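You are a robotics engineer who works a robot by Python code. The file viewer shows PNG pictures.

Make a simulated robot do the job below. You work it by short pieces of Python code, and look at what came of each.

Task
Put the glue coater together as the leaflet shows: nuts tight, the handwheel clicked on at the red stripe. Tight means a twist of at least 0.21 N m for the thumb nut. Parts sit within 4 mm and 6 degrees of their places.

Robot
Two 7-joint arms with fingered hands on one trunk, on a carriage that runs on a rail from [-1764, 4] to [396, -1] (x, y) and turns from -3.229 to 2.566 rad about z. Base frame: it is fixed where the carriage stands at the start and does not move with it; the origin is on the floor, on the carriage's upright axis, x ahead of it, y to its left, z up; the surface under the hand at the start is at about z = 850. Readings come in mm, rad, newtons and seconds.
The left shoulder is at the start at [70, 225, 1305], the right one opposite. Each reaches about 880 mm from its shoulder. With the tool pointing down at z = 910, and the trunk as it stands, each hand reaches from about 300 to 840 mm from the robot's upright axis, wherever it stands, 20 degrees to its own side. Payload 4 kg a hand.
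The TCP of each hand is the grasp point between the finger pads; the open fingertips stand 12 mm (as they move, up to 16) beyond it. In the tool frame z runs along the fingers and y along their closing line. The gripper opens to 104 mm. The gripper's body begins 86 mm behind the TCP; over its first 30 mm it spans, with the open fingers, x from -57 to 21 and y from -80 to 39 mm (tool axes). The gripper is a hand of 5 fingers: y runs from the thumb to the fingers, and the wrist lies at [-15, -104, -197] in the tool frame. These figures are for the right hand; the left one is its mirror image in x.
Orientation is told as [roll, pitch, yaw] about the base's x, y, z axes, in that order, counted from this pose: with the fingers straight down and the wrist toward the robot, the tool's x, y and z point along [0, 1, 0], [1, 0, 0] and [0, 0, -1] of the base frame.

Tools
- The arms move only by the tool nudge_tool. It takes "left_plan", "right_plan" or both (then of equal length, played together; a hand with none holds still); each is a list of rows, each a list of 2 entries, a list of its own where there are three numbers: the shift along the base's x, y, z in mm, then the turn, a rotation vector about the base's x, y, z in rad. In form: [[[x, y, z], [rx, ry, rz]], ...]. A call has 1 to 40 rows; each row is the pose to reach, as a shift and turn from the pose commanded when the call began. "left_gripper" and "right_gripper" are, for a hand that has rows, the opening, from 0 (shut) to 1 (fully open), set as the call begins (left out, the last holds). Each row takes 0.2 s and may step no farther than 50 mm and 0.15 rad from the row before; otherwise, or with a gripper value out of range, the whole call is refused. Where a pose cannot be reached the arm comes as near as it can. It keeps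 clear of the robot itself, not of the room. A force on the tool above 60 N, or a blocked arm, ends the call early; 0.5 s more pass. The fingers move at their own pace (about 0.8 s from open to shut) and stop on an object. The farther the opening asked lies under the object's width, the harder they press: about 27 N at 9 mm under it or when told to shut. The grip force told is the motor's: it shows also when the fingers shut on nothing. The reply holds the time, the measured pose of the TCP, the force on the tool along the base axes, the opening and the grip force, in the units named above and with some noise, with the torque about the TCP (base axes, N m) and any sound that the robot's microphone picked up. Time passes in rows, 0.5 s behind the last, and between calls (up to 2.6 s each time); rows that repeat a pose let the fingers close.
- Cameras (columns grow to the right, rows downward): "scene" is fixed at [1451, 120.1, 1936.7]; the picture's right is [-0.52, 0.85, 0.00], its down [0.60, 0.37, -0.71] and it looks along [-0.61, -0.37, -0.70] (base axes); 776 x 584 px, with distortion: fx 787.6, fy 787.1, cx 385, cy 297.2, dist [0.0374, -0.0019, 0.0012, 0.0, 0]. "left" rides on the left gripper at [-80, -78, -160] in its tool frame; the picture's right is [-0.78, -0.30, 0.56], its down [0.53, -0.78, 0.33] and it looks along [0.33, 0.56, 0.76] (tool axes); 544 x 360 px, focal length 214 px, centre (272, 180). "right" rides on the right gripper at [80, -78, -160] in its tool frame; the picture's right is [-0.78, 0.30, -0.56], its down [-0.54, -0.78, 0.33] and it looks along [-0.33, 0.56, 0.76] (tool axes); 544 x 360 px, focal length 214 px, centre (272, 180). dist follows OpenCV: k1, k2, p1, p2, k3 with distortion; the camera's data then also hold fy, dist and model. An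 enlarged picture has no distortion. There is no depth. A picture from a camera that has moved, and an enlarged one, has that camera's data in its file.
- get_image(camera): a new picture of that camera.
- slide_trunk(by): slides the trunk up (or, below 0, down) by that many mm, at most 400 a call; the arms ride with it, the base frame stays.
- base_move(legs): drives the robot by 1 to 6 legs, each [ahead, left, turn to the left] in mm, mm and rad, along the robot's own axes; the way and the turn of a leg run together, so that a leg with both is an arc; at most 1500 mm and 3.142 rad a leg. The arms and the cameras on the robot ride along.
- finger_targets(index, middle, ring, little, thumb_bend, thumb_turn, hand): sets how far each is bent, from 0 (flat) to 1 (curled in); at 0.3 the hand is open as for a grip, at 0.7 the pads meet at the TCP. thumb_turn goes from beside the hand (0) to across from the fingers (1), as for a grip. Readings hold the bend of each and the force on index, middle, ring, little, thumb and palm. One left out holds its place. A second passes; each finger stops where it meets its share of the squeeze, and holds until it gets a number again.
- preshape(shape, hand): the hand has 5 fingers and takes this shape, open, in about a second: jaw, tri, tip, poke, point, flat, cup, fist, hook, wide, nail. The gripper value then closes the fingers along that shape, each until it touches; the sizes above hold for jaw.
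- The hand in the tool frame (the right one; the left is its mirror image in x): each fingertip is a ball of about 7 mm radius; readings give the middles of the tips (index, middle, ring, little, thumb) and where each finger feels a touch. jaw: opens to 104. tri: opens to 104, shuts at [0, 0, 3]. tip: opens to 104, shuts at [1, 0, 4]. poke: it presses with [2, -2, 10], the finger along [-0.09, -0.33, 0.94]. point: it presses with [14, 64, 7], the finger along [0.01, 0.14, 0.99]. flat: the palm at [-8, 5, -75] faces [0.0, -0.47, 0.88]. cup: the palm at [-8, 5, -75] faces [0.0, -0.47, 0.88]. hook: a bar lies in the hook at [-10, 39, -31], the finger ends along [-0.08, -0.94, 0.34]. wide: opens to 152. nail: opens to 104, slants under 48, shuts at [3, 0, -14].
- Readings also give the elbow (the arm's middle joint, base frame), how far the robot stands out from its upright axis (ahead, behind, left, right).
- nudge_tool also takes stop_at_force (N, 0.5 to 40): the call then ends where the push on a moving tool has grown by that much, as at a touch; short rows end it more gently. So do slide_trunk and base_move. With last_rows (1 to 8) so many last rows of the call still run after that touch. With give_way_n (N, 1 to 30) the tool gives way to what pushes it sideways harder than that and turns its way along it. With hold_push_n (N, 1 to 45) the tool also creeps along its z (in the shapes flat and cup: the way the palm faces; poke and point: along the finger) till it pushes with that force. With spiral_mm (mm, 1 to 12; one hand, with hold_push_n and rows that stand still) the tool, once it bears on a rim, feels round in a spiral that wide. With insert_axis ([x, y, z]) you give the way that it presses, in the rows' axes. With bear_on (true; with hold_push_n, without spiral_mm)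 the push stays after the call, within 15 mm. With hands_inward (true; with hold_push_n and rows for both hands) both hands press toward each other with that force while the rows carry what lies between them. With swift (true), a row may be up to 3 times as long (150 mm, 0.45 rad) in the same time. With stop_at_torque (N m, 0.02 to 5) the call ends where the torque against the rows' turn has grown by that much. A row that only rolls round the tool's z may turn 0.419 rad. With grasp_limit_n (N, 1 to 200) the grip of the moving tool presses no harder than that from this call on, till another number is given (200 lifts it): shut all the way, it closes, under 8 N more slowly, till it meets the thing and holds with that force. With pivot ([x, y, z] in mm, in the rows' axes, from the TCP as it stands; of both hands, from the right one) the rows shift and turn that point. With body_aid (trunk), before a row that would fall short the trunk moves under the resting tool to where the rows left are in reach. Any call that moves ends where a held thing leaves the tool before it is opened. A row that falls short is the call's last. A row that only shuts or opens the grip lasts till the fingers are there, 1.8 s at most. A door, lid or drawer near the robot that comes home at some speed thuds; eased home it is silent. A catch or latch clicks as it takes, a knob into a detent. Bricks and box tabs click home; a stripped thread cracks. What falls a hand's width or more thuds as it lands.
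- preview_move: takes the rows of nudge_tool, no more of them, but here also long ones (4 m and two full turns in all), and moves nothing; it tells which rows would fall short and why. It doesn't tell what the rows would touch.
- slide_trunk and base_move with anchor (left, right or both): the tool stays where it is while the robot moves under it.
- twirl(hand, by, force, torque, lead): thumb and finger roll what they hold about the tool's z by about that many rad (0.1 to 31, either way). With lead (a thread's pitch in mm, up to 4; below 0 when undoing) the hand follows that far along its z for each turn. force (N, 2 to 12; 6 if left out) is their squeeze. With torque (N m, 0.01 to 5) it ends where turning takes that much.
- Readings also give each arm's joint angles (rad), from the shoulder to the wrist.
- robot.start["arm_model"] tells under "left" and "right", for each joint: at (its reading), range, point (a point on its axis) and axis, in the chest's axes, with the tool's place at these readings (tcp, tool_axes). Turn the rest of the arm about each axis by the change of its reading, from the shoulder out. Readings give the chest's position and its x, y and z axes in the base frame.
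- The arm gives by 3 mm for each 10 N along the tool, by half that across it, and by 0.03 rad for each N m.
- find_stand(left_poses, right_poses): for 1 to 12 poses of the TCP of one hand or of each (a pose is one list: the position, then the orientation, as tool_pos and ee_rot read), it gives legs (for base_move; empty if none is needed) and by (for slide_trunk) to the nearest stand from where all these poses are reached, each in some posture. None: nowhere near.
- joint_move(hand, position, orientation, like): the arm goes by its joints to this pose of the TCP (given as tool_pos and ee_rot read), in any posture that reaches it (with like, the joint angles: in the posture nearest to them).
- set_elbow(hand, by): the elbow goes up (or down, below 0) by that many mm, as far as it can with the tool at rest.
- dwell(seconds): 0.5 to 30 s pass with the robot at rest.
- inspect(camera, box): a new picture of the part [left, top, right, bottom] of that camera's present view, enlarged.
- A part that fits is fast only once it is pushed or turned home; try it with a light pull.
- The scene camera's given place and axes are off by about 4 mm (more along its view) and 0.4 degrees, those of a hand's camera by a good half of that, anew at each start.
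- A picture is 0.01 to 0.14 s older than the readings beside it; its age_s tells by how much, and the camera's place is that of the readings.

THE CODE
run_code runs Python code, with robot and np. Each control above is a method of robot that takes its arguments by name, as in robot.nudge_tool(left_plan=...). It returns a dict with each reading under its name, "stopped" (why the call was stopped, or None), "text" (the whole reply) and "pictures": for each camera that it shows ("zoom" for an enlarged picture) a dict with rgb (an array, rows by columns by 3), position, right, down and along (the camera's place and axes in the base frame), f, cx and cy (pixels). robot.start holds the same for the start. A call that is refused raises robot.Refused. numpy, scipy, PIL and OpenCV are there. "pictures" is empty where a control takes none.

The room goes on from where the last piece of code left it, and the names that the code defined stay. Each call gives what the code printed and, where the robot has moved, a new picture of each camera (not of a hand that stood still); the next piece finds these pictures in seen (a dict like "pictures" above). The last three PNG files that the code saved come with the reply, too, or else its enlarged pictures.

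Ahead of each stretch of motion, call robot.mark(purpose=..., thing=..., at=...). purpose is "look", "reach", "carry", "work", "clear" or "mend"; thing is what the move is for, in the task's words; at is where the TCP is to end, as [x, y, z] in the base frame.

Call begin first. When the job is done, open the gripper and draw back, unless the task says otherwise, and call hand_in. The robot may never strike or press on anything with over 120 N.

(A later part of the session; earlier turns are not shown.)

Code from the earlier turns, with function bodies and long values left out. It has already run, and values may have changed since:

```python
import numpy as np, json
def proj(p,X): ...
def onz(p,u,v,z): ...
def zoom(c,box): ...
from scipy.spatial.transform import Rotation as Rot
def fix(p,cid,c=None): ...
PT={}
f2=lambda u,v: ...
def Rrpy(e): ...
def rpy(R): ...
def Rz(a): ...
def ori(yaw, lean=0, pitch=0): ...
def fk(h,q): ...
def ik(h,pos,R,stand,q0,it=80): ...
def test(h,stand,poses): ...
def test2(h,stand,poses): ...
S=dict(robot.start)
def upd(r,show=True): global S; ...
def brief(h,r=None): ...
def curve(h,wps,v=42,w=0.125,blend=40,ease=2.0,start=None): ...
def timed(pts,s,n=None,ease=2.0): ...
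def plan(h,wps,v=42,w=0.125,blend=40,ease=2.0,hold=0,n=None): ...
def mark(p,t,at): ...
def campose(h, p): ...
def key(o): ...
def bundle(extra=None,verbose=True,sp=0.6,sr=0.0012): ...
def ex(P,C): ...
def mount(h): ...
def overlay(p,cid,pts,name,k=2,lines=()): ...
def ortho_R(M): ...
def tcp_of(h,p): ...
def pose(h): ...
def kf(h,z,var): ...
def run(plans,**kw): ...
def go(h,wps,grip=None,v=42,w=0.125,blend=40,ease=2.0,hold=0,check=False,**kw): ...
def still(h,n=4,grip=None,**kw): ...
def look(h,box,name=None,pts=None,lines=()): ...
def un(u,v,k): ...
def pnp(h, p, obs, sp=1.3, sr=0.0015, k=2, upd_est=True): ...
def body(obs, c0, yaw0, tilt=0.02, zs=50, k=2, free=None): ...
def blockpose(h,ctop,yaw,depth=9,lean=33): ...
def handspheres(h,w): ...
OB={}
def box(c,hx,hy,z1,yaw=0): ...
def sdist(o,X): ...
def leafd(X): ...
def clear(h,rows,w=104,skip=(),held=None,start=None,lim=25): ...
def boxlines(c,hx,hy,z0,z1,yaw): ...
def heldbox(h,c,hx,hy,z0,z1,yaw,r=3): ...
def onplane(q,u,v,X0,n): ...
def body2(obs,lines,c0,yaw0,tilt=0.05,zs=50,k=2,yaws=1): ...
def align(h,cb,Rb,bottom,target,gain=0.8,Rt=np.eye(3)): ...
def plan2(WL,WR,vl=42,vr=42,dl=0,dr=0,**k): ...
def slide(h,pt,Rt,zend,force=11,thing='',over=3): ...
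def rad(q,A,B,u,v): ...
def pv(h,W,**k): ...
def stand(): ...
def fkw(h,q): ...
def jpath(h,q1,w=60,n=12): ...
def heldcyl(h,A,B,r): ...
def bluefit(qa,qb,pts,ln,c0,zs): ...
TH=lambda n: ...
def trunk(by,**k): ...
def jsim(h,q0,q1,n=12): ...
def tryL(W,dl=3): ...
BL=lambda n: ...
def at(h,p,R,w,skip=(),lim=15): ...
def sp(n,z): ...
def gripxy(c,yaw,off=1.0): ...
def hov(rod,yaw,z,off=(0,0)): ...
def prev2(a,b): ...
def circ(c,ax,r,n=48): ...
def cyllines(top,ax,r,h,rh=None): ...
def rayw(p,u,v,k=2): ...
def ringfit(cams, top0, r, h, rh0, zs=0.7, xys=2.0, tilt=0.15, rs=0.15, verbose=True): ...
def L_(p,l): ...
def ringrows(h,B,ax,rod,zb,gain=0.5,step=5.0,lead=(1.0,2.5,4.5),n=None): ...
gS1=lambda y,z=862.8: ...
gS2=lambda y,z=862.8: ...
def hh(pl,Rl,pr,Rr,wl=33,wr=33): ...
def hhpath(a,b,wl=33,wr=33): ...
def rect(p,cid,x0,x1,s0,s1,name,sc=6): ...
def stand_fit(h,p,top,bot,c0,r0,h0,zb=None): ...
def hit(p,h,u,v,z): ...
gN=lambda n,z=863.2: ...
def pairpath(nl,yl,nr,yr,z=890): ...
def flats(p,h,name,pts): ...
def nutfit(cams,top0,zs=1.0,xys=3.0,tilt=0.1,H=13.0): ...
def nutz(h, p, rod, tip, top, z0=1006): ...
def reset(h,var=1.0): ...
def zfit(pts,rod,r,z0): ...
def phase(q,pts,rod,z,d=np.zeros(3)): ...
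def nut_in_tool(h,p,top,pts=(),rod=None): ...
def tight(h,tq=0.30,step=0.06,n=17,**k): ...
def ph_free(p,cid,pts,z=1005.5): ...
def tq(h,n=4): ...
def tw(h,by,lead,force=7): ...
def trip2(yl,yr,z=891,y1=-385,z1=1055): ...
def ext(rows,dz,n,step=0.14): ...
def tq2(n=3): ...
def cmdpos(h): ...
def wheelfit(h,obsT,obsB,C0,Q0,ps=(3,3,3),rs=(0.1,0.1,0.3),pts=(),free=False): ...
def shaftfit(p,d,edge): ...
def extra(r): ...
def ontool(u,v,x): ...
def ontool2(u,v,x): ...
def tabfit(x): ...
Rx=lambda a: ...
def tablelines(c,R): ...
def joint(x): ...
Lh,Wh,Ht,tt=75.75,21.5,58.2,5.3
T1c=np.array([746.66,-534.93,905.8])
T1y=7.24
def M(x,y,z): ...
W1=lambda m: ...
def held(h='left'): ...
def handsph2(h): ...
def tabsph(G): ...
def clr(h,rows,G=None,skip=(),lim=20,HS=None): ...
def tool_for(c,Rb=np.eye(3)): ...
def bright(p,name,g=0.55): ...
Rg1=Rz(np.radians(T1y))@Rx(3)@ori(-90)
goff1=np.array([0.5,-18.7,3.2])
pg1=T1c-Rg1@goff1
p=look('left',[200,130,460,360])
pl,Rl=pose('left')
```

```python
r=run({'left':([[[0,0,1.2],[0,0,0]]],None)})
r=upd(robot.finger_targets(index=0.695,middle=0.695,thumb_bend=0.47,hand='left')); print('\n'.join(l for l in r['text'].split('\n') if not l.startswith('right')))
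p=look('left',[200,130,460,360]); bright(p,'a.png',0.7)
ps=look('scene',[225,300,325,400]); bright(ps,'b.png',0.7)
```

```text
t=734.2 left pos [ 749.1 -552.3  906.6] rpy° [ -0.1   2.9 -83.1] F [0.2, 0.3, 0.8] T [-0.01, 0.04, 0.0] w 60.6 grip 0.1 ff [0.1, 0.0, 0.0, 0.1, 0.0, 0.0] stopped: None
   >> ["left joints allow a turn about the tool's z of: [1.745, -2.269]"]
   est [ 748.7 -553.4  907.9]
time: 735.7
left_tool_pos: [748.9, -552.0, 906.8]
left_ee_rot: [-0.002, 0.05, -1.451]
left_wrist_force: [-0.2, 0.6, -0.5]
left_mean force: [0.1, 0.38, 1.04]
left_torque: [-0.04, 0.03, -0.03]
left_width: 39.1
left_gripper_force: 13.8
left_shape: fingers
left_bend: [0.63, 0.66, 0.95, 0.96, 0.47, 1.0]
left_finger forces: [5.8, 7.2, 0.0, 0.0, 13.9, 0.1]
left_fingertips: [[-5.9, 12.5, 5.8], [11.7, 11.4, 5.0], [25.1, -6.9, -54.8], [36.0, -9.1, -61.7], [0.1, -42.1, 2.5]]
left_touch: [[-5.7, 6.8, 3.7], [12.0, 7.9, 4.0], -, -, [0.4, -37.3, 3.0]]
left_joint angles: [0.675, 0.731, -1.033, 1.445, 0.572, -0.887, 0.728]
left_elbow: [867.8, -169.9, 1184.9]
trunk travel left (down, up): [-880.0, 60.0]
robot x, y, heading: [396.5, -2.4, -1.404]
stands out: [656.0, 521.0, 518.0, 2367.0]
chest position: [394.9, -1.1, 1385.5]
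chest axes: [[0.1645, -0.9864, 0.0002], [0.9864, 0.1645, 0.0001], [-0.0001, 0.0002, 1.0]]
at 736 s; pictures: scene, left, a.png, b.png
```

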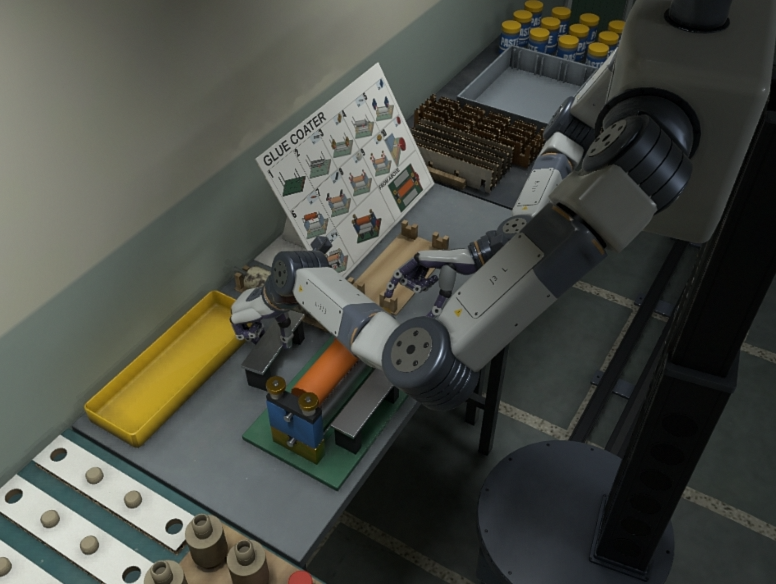

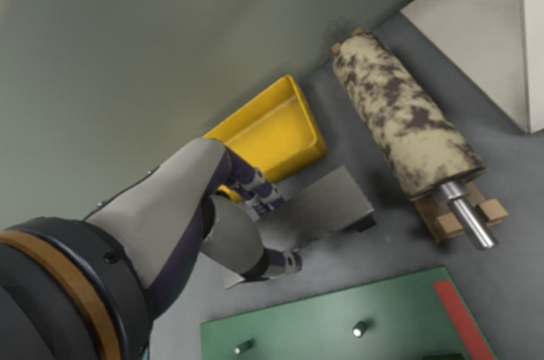

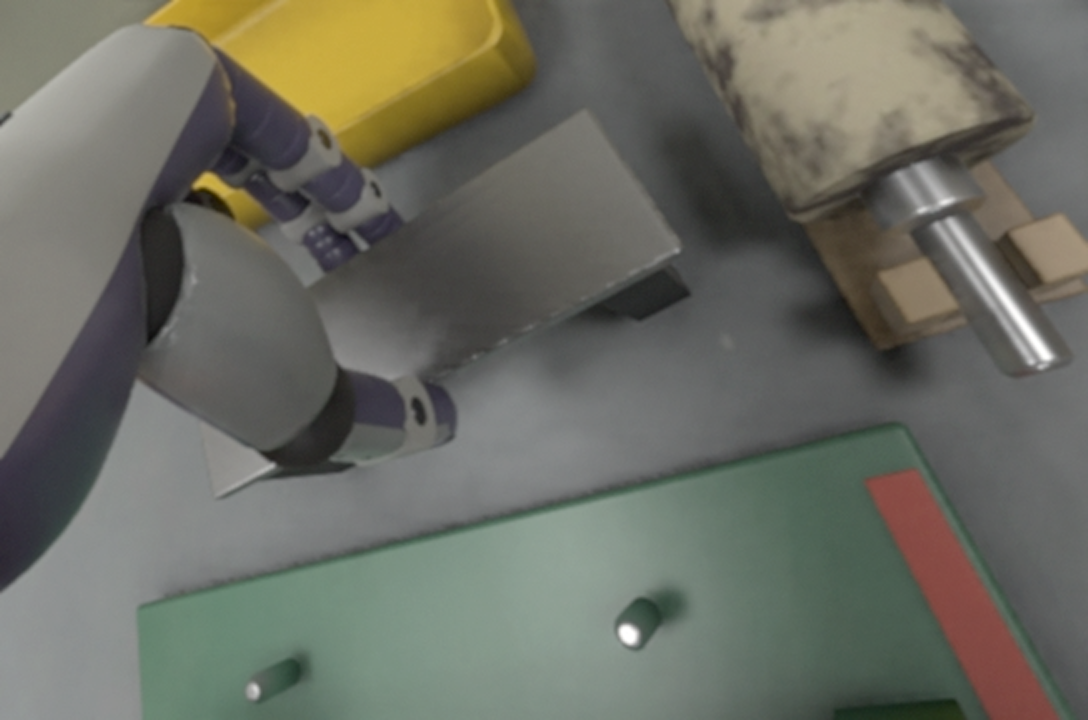

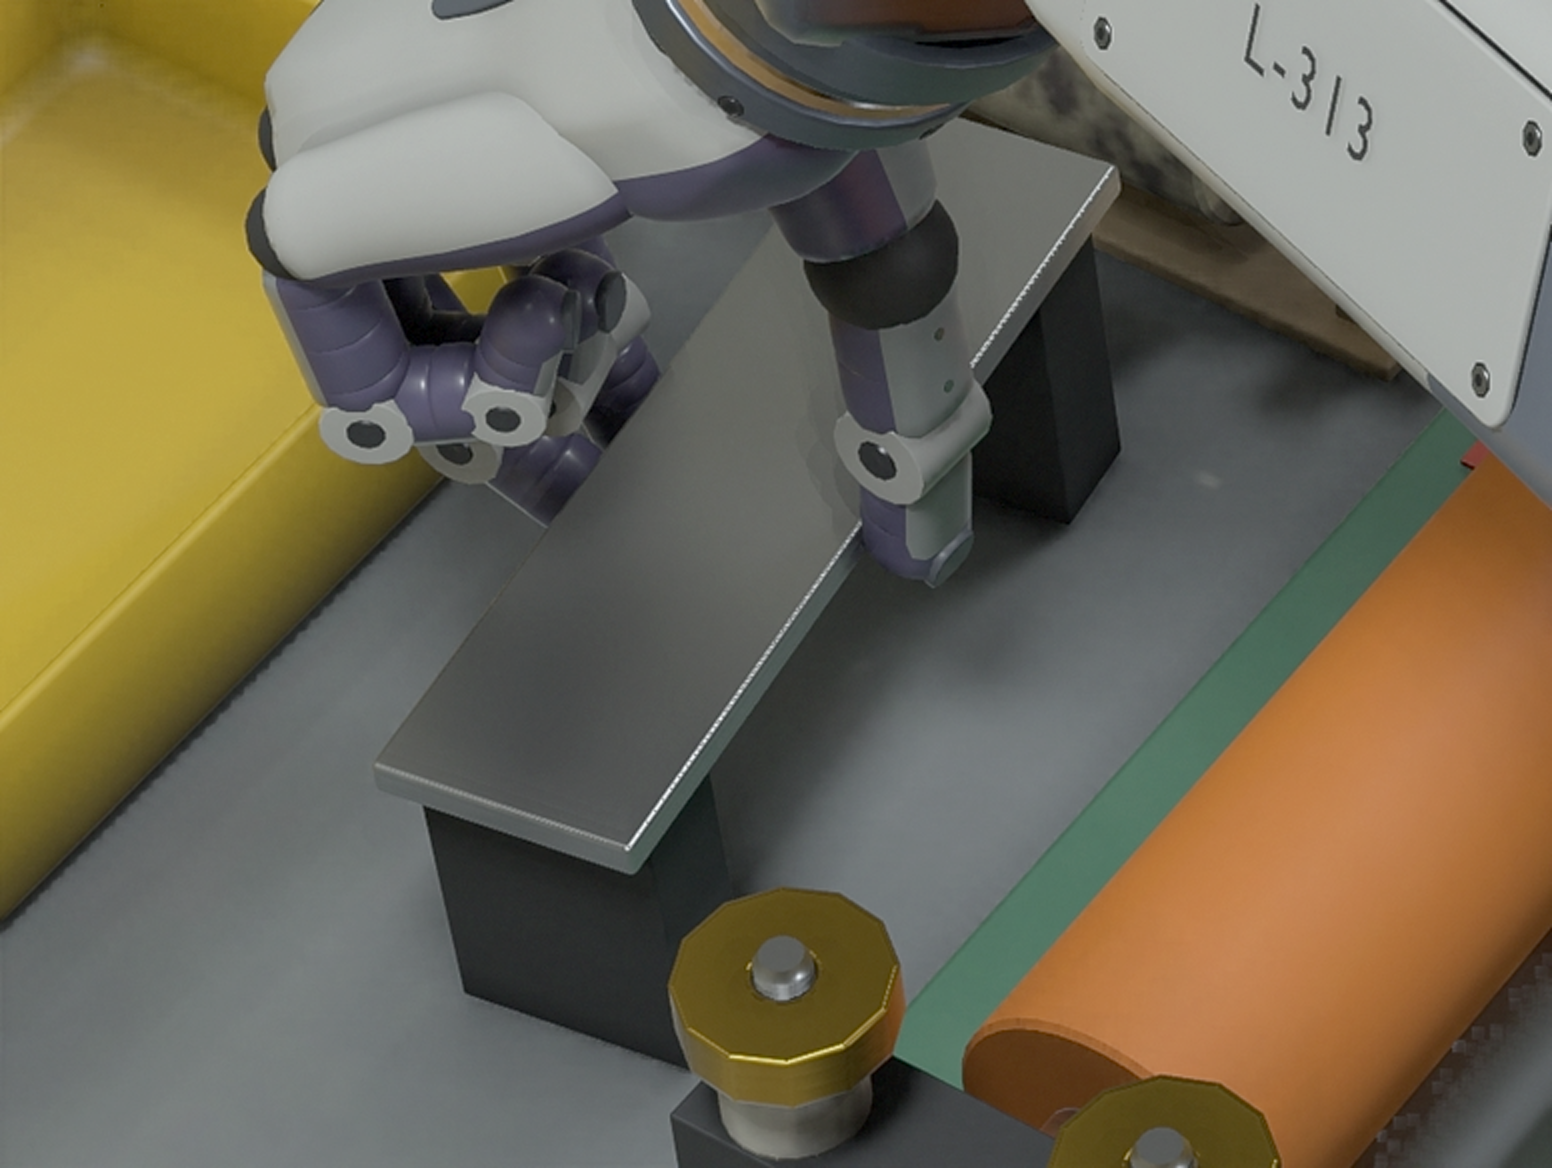

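```python
c=pnp('left',p,[(p,'D2t',629,633),(p,'D4t',253,690)])
qL=fix(p,'left',c); qs=fix(ps,'scene')
oL=[(qL,M(-Lh,-Wh,Ht),583,108),(qL,M(-Lh,Wh,Ht),680,248),(qL,M(Lh,Wh,Ht),215,497),(qL,M(-68.7,19.9,0),691,295),(qL,M(-51.3,19.9,0),641,320)]
oS=[(qs,M(Lh,-Wh,Ht),374,764),(qs,M(Lh,Wh,Ht),628,851),(qs,M(-Lh,Wh,Ht),1115,166),(qs,M(68.7,-19.9,0),464,993),(qs,M(-51.3,19.9,0),1067,524),(qs,M(-68.7,19.9,0),1121,453)]
cb,Rb=body2(oS+oL,[],T1c,7,tilt=0.2,zs=5)
pl,Rl=pose('left'); G=(Rl.T@(cb-pl),Rl.T@Rb); print(pl,G[0],np.degrees(Rot.from_matrix(G[1]@ori(-90)).as_rotvec()))
for i in (0,1,4): print(np.round(Rb.T@(pl+Rl@np.array(S['left_fingertips'][i])-cb),1), np.round(Rb.T@(pl+Rl@np.array(S['left_touch'][i])-cb),1))
q=qs
for n,u,v,x in [('thumbIP',877,460,8),('thumbIP',877,460,9.5),('thumbMCP',880,255,0),('thumbMCP',880,255,-2),('tip',915,535,0)]:
    X=ontool(u,v,x); print(n,np.round(X,1),np.round(Rb.T@(pl+Rl@X-cb),1))
```

```text
pnp [-1.1  1.1 -0.2] [-0.3 -0.2  0.2] res [0.1 0. ] tcp [ 748.9 -552.3  907. ]
body [ 747.5 -537.5  906.5] tilt° [1.26 0.25] yaw° 7.72 sd [0.1 0.1 0.1] [0.1 0.1 0.1] res [-0.1  0.6  0.1  0.5  0.4  0.3 -0.  -0.1  0.5  0.3  0.1 -0.3  0.7 -0.8  0.1 -0.4 -0.9  0.1  0.1 -0.5 -0.8  0.1  0.   0.   0. ]
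[ 748.757 -552.986  907.6  ] [  0.597 -15.412   1.832] [-1.583  0.004 -0.85 ]
[ -6.9 -27.7  -4.7] [ -6.6 -22.1  -2.5]
[ 10.7 -26.9  -3.9] [ 11.1 -23.4  -2.8]
[-0.1 26.7  0.1] [ 0.1 21.9 -0.6]
thumbIP [  8.  -43.4 -18.7] [ 7.8 27.3 21.3]
thumbIP [  9.5 -44.5 -20.6] [ 9.3 28.4 23.2]
thumbMCP [  0.  -44.9 -54.8] [-0.2 27.9 57.4]
thumbMCP [ -2.  -43.4 -52.4] [-2.2 26.5 54.9]
tip [  0.  -41.5   6.2] [-0.2 26.2 -3.6]
at 736 s; pictures: none, as the robot has not moved
```

```python
def hs_far():
    ti=[np.array(S['left_fingertips'][i]) for i in (0,1,4)]
    X=[np.r_[ti[0],7],np.r_[ti[1],7],np.r_[ti[2],8],(0,-44,-19,8.7),(0,-44.5,-36,8.7),(0,-44.5,-54,9.7),(0,-40,-75,15),(0,-35,-95,19),(-8,22,-10,8),(-9,32,-35,8),(11,27,-3,8),(11,44,-28,8)]
    X+=[(x,22,-35,9) for x in (26,42)]+[(x,30,-78,11) for x in (-11,9,28,46)]+[(15,-15,-110,34),(15,-45,-128,36),(15,-71,-153,40),(15,-104,-197,50),(-80,-78,-163,22)]
    return np.array(X,float)
HS=hs_far()
Bf=(PT['D2t']+PT['D4t'])/2; print(Bf)
def tool_feet(b,Rb): return tool_for(np.array(b,float)-Rb@np.array(M(0,0,0)),Rb)
ph,Rh=tool_feet(np.r_[Bf[:2],891]+[0,-2.5,0],Rx(2.5))
W=[(pl+[0,0,34],Rl,14),tool_feet([772,-478,897],Rz(np.radians(1.5))@Rx(2.5))+(15,),(ph,Rh)]
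rows=pv('left',W,v=18,ease=3); clr('left',rows,G,skip=('T1',),HS=HS)
pe,Re=tool_feet(np.r_[Bf[:2],862.5],Rx(0.8)); r2=plan('left',W+[(pe,Re)],v=18); print(robot.preview_move(left_plan=r2)['text'].split('\n')[0]); clr('left',r2,G,skip=('T1','D2','D4','base','table'),HS=HS)
```

```text
[ 779.338 -452.884  881.415]
10 every row is in reach
clearance {'D2': (8.3, 'row10.0', 'held'), 'D4': (8.3, 'row10.0', 'held'), 'table': (-0.6, 'row0.0', 'held'), 'tray': (19.6, 'row10.0', 'held'), 'dirty': (17.9, 'row0.0', 'held'), 'Gfar': (18.9, 'row10.0', 'held'), 'Gnear': (18.2, 'row10.0', 'held'), 'orange': (9.5, 'row10.0', (0, -44, -19))}
every row is in reach
clearance {'tray': (15.2, 'row10.0', 'held'), 'dirty': (17.9, 'row0.0', 'held'), 'Gfar': (17.8, 'row9.8', 'held'), 'Gnear': (17.0, 'row10.0', 'held'), 'NR2': (18.4, 'row10.0', 'held'), 'NR4': (18.9, 'row10.0', 'held'), 'orange': (4.1, 'row10.0', (0, -44, -36)), 'steel': (12.2, 'row10.0', (0, -42, 2))}
at 736 s; pictures: scene
```

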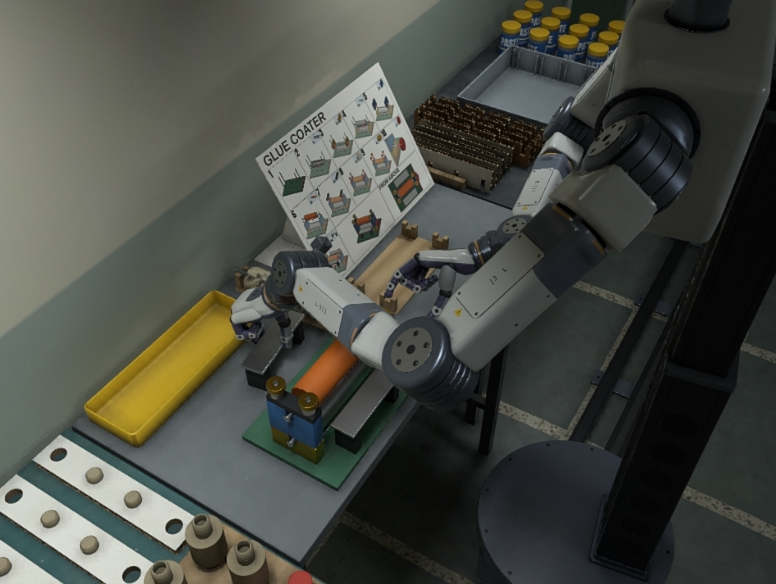

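```python
mark('carry','grey table',ph)
r=run({'left':(rows,None)}); extra(r); print(S['left_fingertips'],S['left_touch'])
p=look('left',[190,130,460,360]); bright(p,'a.png',0.7)
ps=look('scene',[255,315,365,425]); bright(ps,'b.png',0.7)
pR=look('right',[110,80,290,240]); bright(pR,'c.png',0.7)
```

```text
t=738.0 left pos [ 778.2 -474.1  946.6] rpy° [ -0.2   4.1 -90.5] F [0.2, -0.3, -2.6] T [-0.04, 0.01, 0.03] w 38.5 grip 13.3 ff [6.5, 7.3, 0.0, 0.0, 13.7, 0.0] stopped: None
   >> ["left joints allow a turn about the tool's z of: [3.142, -2.618]"]
   est [ 778.4 -473.7  946.9]
['time: 738.0', "left joints allow a turn about the tool's z of: [3.142, -2.618]"]
[[-5.9, 12.5, 5.8], [11.7, 11.4, 5.0], [25.1, -6.9, -54.8], [36.0, -9.1, -61.7], [0.6, -40.9, 4.1]] [[-6.4, 8.3, 4.2], [12.1, 6.4, 3.9], None, None, [-0.6, -37.2, 2.2]]
at 738 s; pictures: scene, left, a.png, b.png, c.png
```

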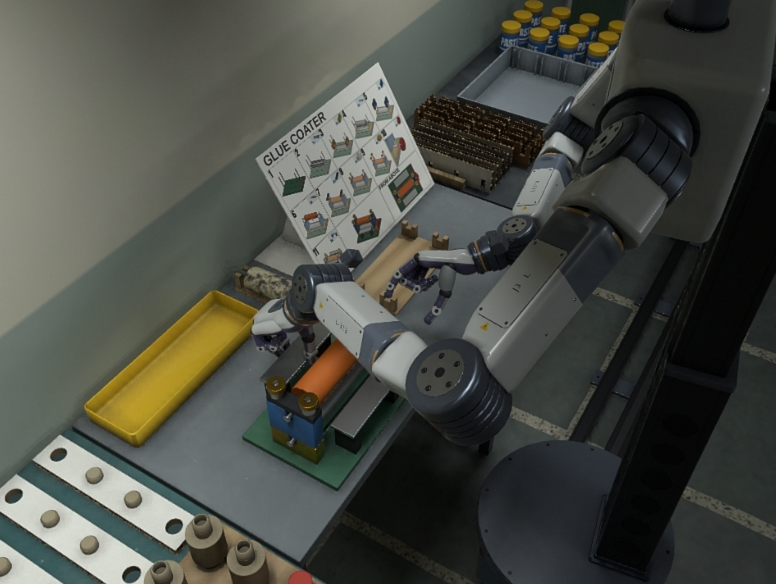

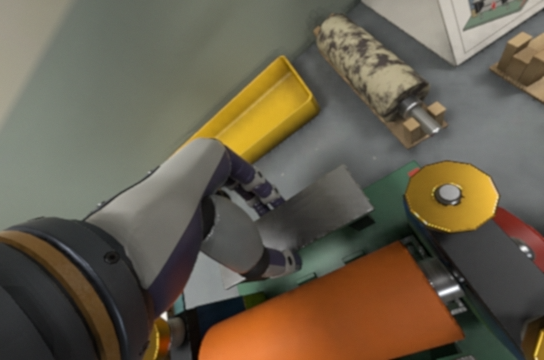

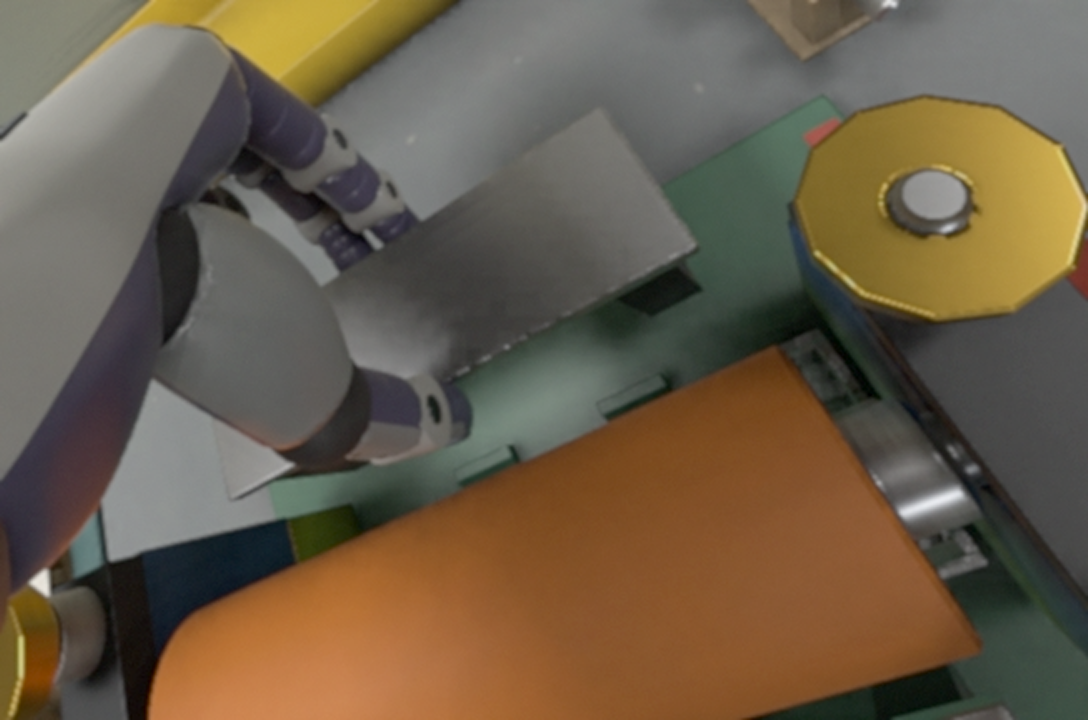

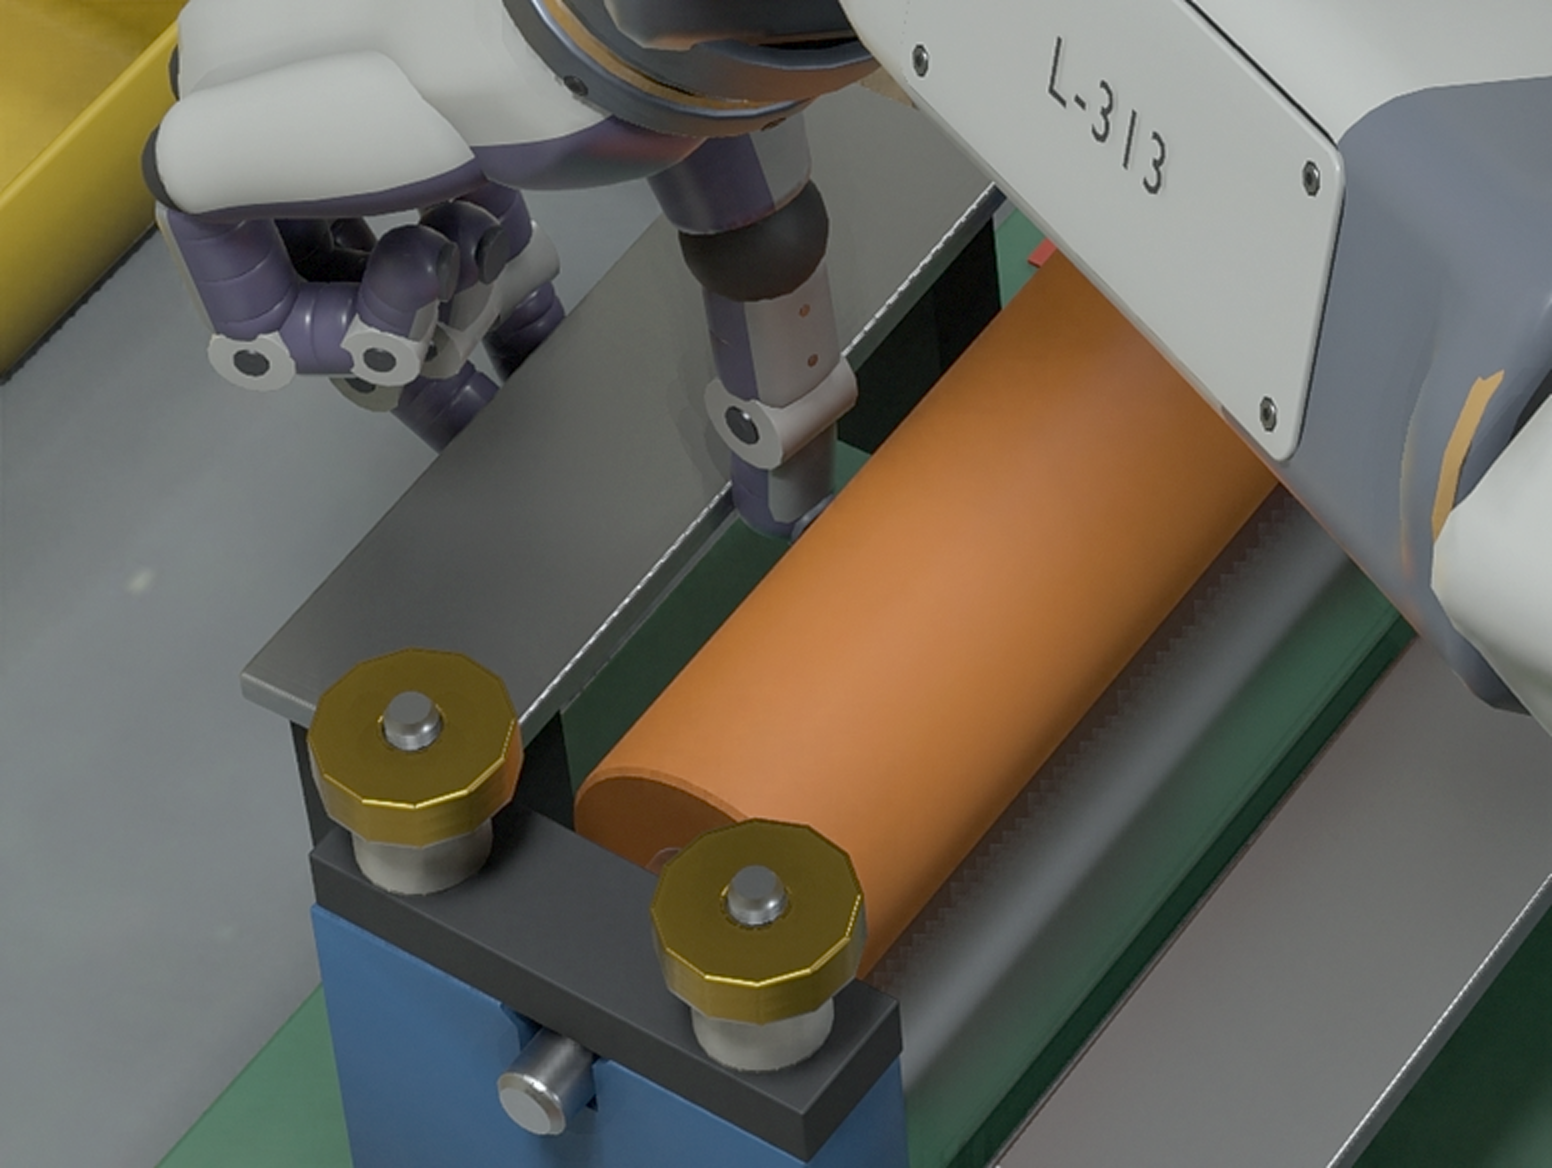

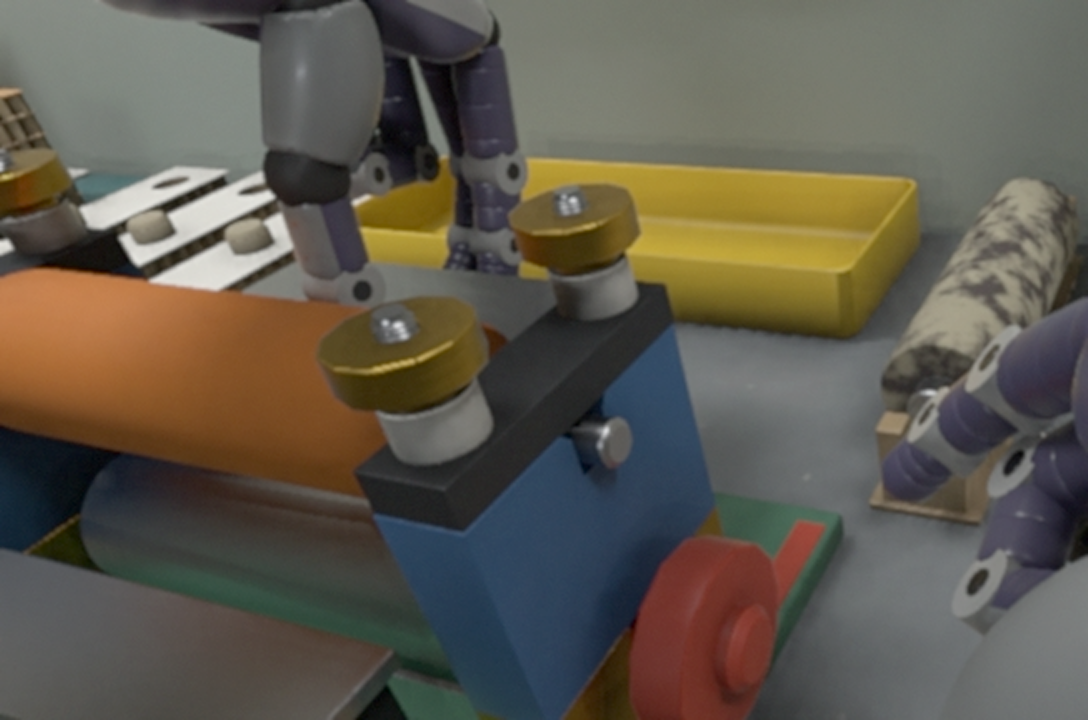

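```python
Xc=onz(qL,*un(901,421,2),862.5); Xs=onz(qL,*un(867,479,2),862.7); Xw=onz(qL,*un(727,341,2),850.5); print(Xc,Xs,Xw)
c=pnp('left',p,[(p,'R2t',934,196),(p,Xc,824,95),(p,Xs,805,134),(p,Xw,698,88)])
qL2=fix(p,'left',c); qs=fix(ps,'scene'); print((proj(qs,PT['R4t'])+.5)*2-.5,(proj(qs,PT['R3t'])+.5)*2-.5)
oL=[(qL2,M(-Lh,-Wh,Ht),600,107),(qL2,M(-Lh,Wh,Ht),697,246),(qL2,M(Lh,Wh,Ht),230,499),(qL2,M(-68.7,19.9,0),702,289),(qL2,M(-51.3,19.9,0),652,316)]
oS=[(qs,M(Lh,-Wh,Ht),241,673)]
lS=[(qs,M(-Lh,Wh,Ht),M(Lh,Wh,Ht),560,683),(qs,M(-Lh,Wh,Ht),M(Lh,Wh,Ht),985,197),(qs,M(-Lh,-Wh,Ht),M(Lh,-Wh,Ht),440,453),(qs,M(-Lh,-Wh,Ht),M(Lh,-Wh,Ht),650,228),
    (qs,M(68.7,-19.9,0),M(68.7,-19.9,50),314,846),(qs,M(-68.7,19.9,0),M(-68.7,19.9,50),1001,305)]
for o,l in ((oL,[]),(oL+oS,lS)):
    cb,Rb=body2(o,l,held()[0],0,tilt=0.2,zs=50)
    print('   holes',np.round(cb+Rb@np.array(M(-60,0,0)),1),np.round(cb+Rb@np.array(M(60,0,0)),1))
c0,R0=held(); print('by grip',np.round(c0+R0@np.array(M(-60,0,0)),1),np.round(c0+R0@np.array(M(60,0,0)),1),np.degrees(Rot.from_matrix(R0).as_rotvec())); print(PT['D2t'],PT['D4t'])
```

```text
[ 645.791 -481.412  862.5  ] [ 658.134 -471.529  862.7  ] [ 673.477 -510.493  850.5  ]
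pnp [-0.3  1.   1. ] [-0.5 -0.3  0.2] res [0.1 0.9 0.8 0.5] tcp [ 778.5 -474.2  945.1]
[411.136 709.036] [757.11  883.587]
body [ 779.3 -459.3  943.9] tilt° [ 0.96 -0.07] yaw° 0.59 sd [0.1 0.1 0.4] [0.2 0.2 0.1] res [ 0.1 -0.3 -0.1  0.1  0.2  0.1  0.2  0.1 -0.4  0.1  0.  -0.  -0. ]
   holes [ 719.4 -459.   888.3] [ 839.4 -457.8  888.4]
body [ 778.9 -459.1  945.4] tilt° [ 0.88 -0.01] yaw° 0.56 sd [0.1 0.1 0.2] [0.2 0.1 0.1] res [ 0.2 -0.9  0.1 -0.1 -0.5  0.3  0.5 -0.1 -0.3 -0.1 -0.3  0.4 -0.2  0.3  0.5  0.   0.4 -0.2  0.  -0.   0. ]
   holes [ 719.  -458.8  889.8] [ 838.9 -457.7  889.8]
by grip [ 719.  -456.4  889.8] [ 839.  -455.7  889.4] [2.545 0.183 0.333]
[ 719.58  -452.838  881.38 ] [ 839.096 -452.93   881.45 ]
at 738 s; pictures: none, as the robot has not moved
```

```python
cb=np.array([779.05,-459.15,945.0]); Rb=Rx(0.9)@Rz(np.radians(0.56))
pl,Rl=pose('left'); G=(Rl.T@(cb-pl),Rl.T@Rb)
pt,Rt,B=align('left',cb,Rb,M(0,0,0),np.r_[Bf[:2],886.0],gain=1.0,Rt=Rx(0.7)@Rz(np.radians(-0.04))); print(pt,B,pl)
rv=list(map(float,Rot.from_matrix(Rt@Rl.T).as_rotvec())); d=pt-pl
rows=[[list(map(float,d*[f,f,g])),[a*f for a in rv]] for f,g in ((.5,.2),(.9,.55),(1,1))]
for dz in (2,4,6,8,10,13,17,21,24,25.5): rows.append([list(map(float,d-[0,0,dz])),rv])
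clr('left',rows,G,skip=('D2','D4','base','table','T1'),lim=12,HS=HS)
mark('carry','grey table',pt-[0,0,23.5])
r=run({'left':(rows,None)},stop_at_force=4); extra(r); print(S['left_fingertips'],S['left_touch']); print('seat z would be',pt[2]-23.5)
p=look('left',[190,130,480,360]); bright(p,'a.png',0.7)
ps=look('scene',[250,320,360,430]); bright(ps,'b.png',0.7)
```

```text
[ 778.59  -468.396  942.403] [ 779.05  -458.277  889.457] [ 778.457 -473.993  945.806]
clearance {'R2': (-3.2, 'row13.0', (15, -104, -197)), 'tray': (-40.9, 'row1.8', (-80, -78, -163)), 'dirty': (-17.3, 'row0.0', (15, -104, -197)), 'Gnear': (-13.6, 'row13.0', (15, -104, -197)), 'shaft': (-22.1, 'row0.0', (-80, -78, -163)), 'NR2': (-14.0, 'row3.0', (15, -104, -197)), 'NR1': (1.3, 'row13.0', (-80, -78, -163)), 'TN': (10.2, 'row3.0', (-80, -78, -163))}
t=740.9 left pos [ 779.4 -468.   918.2] rpy° [ -0.3   4.2 -91. ] F [0.1, 1.1, -0.4] T [0.0, 0.01, -0.02] w 38.6 grip 13.3 ff [5.9, 7.1, 0.1, 0.1, 13.7, 0.0] stopped: None
   >> ["left joints allow a turn about the tool's z of: [3.142, -2.793]"]
   est [ 778.8 -468.3  917.3]
['time: 740.9', "left joints allow a turn about the tool's z of: [3.142, -2.793]"]
[[-5.9, 12.5, 5.8], [11.7, 11.4, 5.0], [25.1, -6.9, -54.8], [36.0, -9.1, -61.7], [0.6, -40.9, 4.1]] [[-6.2, 7.2, 2.4], [11.9, 7.2, 3.9], None, None, [0.8, -36.7, 1.6]]
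seat z would be 918.9032899595251
at 741 s; pictures: scene, left, a.png, b.png
```

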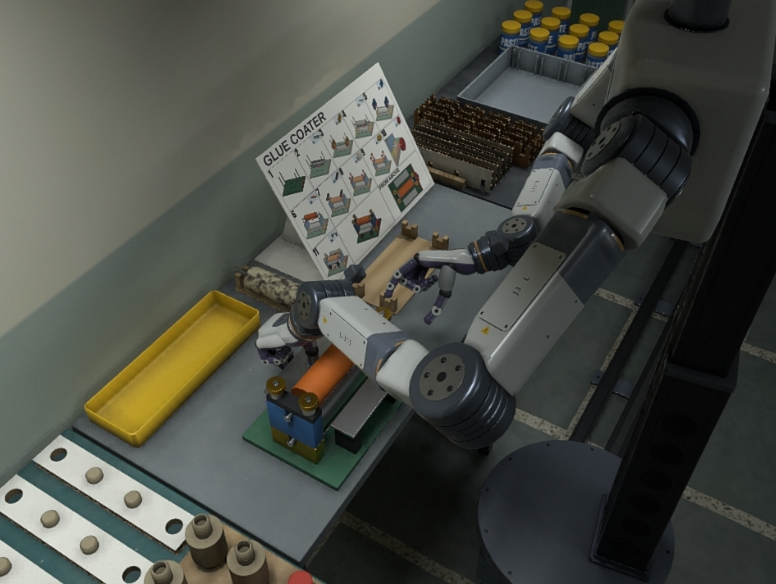

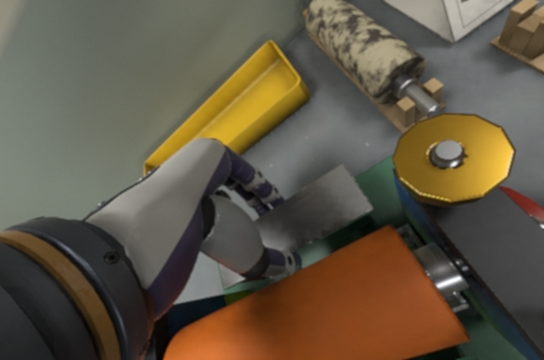

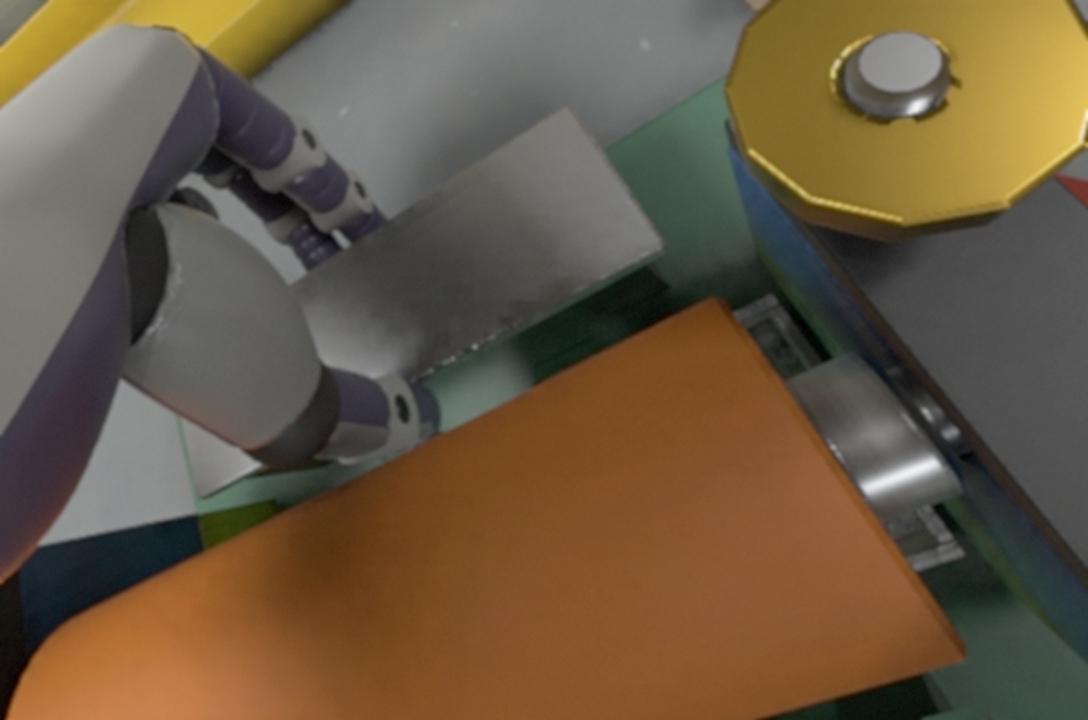

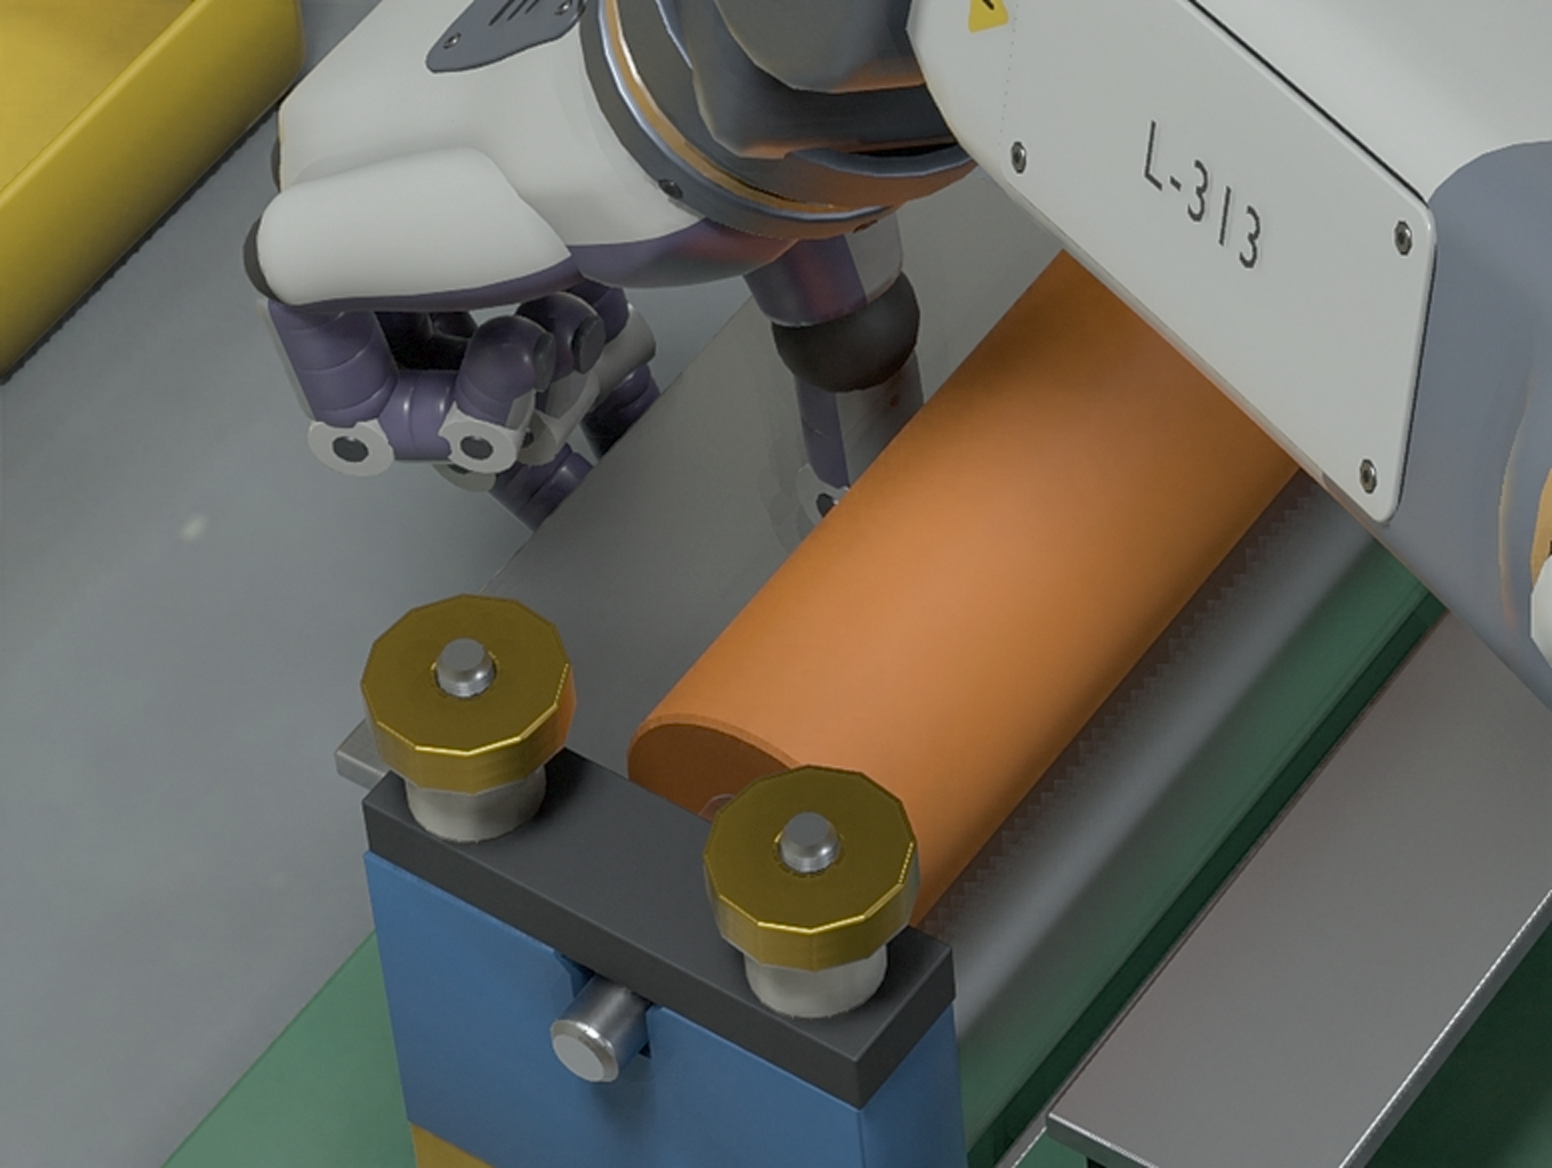

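```python
R0=np.array([[0,1,0],[1,0,0],[0,0,-1.]])
print(pose('left'))
c=pnp('left',p,[(p,'R2t',898,62),(p,Xw,645,44)])
qL3=fix(p,'left',c); qs=fix(ps,'scene')
oL=[(qL3,M(-Lh,-Wh,Ht),564,106),(qL3,M(-Lh,Wh,Ht),662,245),(qL3,M(Lh,Wh,Ht),197,498),(qL3,M(-68.7,19.9,0),669,287)]
cb,Rb=body2(oL+[(qs,M(Lh,-Wh,Ht),334,751)],[(qs,M(-Lh,-Wh,Ht),M(Lh,-Wh,Ht),540,528),(qs,M(-Lh,-Wh,Ht),M(Lh,-Wh,Ht),748,303)],np.r_[Bf[:2],918],0,tilt=0.2,zs=50)
print('   holes',np.round(cb+Rb@np.array(M(-60,0,0)),1),np.round(cb+Rb@np.array(M(60,0,0)),1))
```

```text
(array([ 778.818, -468.284,  917.268]), array([[ 1.   , -0.017, -0.005],
       [-0.017, -0.997,  0.073],
       [-0.006, -0.073, -0.997]]))
pnp [ 0.3 -0.1  0.5] [-0.2  0.5  0.1] res [0.1 0.2] tcp [ 779.4 -467.8  917.9]
body [ 780.5 -453.3  918. ] tilt° [ 0.34 -0.04] yaw° -0.07 sd [0.1 0.1 0.3] [0.2 0.2 0.1] res [ 0.6 -0.6  0.2  0.2 -0.4  0.2 -0.2 -0.1 -0.3  0.5  0.1 -0.1  0.  -0.   0. ]
   holes [ 720.5 -452.9  862.4] [ 840.5 -453.   862.5]
at 741 s; pictures: none, as the robot has not moved
```

```python
mark('clear','grey table',pose('left')[0])
r=upd(robot.finger_targets(index=0.52,middle=0.52,thumb_bend=0.43,hand='left')); print('\n'.join(l for l in r['text'].split('\n') if not l.startswith('right')))
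OB['TF']=('box',np.array([780.3,-453.2]),76,21.5,920.7,0); OB.pop('T1',None)
pl,Rl=pose('left'); pr,Rr=pose('right')
ti=[np.array(S['left_fingertips'][i]) for i in (0,1,4)]
HS=hs_far(); HS[3,1]=ti[2][1]-5.5; HS[4,1]=ti[2][1]-6; HS[5,1]=ti[2][1]-6.5; HS[8:12,1]+=14
print(HS[:6])
WL=[(pl+[0,-0.6,11],Rx(1.5)@Rl,4),(pl+[0,-12,28],Rx(2)@Rl,12),(pl+[0,-14,95],Rl,30),(np.array([785,-400,1095.]),ori(-85),50),(np.array([800,-270,1120.]),ori(-75))]
WR=[(pr+[-45,25,50],Rr,30),(pr+[-110,75,115],Rr)]
a=pv('left',WL,v=36,ease=3); print([np.round(r_[0],1).tolist() for r_ in a[:4]]); clr('left',a,HS=HS,skip=('D2','D4'))
b=pv('right',WR,v=24); clear('right',b,75)
```

```text
time: 742.0
left_tool_pos: [780.1, -468.8, 917.6]
left_ee_rot: [-0.005, 0.074, -1.59]
left_wrist_force: [0.4, 1.2, 0.1]
left_mean force: [0.17, 0.11, -0.03]
left_torque: [-0.01, 0.01, -0.01]
left_width: 58.8
left_gripper_force: 0.0
left_shape: fingers
left_bend: [0.52, 0.52, 0.95, 0.96, 0.44, 0.99]
left_finger forces: [0.1, 0.1, 0.1, 0.0, 0.2, 0.1]
left_fingertips: [[-6.3, 30.2, 5.1], [11.2, 31.7, 4.0], [25.1, -6.9, -54.8], [36.0, -9.1, -61.7], [-0.1, -43.1, 3.3]]
left_joint angles: [0.559, 0.997, -1.038, 1.698, 0.686, -0.785, 0.634]
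left_elbow: [922.0, -100.3, 1220.6]
trunk travel left (down, up): [-880.0, 60.0]
robot x, y, heading: [396.5, -2.4, -1.404]
stands out: [594.0, 522.0, 578.0, 2367.0]
chest position: [395.2, -2.1, 1385.7]
chest axes: [[0.1646, -0.9864, 0.0], [0.9864, 0.1646, 0.0], [0.0, 0.0, 1.0]]
[[ -6.3  30.2   5.1   7. ]
 [ 11.2  31.7   4.    7. ]
 [ -0.1 -43.1   3.3   8. ]
 [  0.  -48.6 -19.    8.7]
 [  0.  -49.1 -36.    8.7]
 [  0.  -49.6 -54.    9.7]]
13 left hand would fall short: row 11, 12, 13 (row 11: joint 4 at its end (1 is at the shoulder); short by 14.0 mm and 0.017 rad; the last pose is in reach with the trunk moved by -200.0 mm; with body_aid the robot looks for a place from which the rows are in reach)
[[0.0, -0.3, 5.7], [0.0, -7.2, 20.9], [0.0, -12.6, 48.5], [0.1, -11.6, 82.5]]
clearance {'TF': (-1.3, 'row0.4', (0, -43, 3)), 'orange': (-0.3, 'row0.0', (0, -49, -36)), 'steel': (9.8, 'row0.0', (0, -43, 3))}
10 every row is in reach
clearance {}
at 742 s; pictures: scene, left
```

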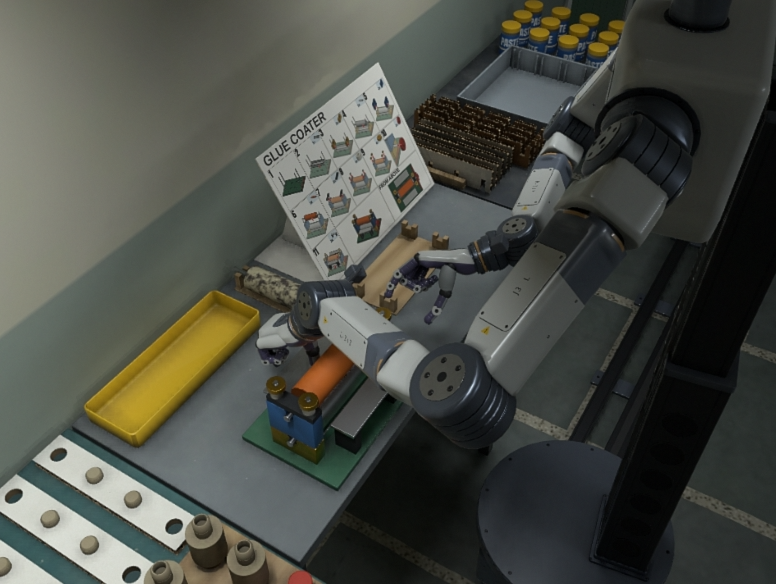

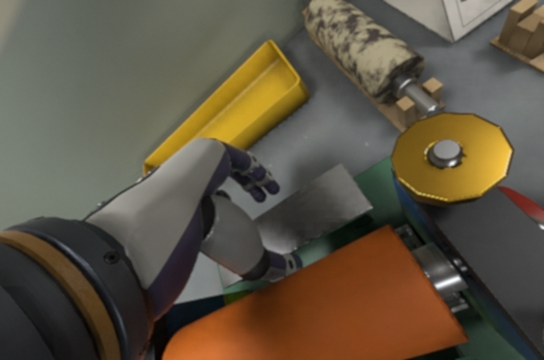

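```python
base=[(pl+[0,0.2,10],Rx(3)@Rl,4),(pl+[0,-11,28],Rx(3.5)@Rl,12),(pl+[0,-14,92],Rx(1)@Rl,30),(np.array([795,-410,1080.]),ori(-82),50)]
for e,y_ in (([880,-260,1100],-62),([900,-230,1090],-55),([860,-300,1110],-65),([930,-220,1100],-45)):
    a=pv('left',base+[(np.array(e,float),ori(y_))],v=36,ease=3)
clr('left',a,HS=HS,skip=('D2','D4'),lim=40); print([np.round(r_[0]+r_[1],2).tolist() for r_ in a[:4]])
```

```text
14 every row is in reach
15 every row is in reach
13 every row is in reach
15 every row is in reach
clearance {'tray': (24.3, 'row0.0', (0, -43, 3)), 'shaft': (27.0, 'row0.0', (0, -43, 3)), 'TF': (-1.1, 'row0.2', (0, -43, 3)), 'orange': (-0.3, 'row0.0', (0, -49, -36)), 'steel': (9.8, 'row0.0', (0, -43, 3))}
[[0.0, 0.08, 3.93, 0.02, 0.0, -0.0], [0.0, -4.93, 18.25, 0.06, -0.0, -0.0], [0.0, -11.87, 46.59, 0.05, -0.0, 0.0], [0.58, -10.76, 81.93, 0.02, -0.0, 0.01]]
at 742 s; pictures: scene
```

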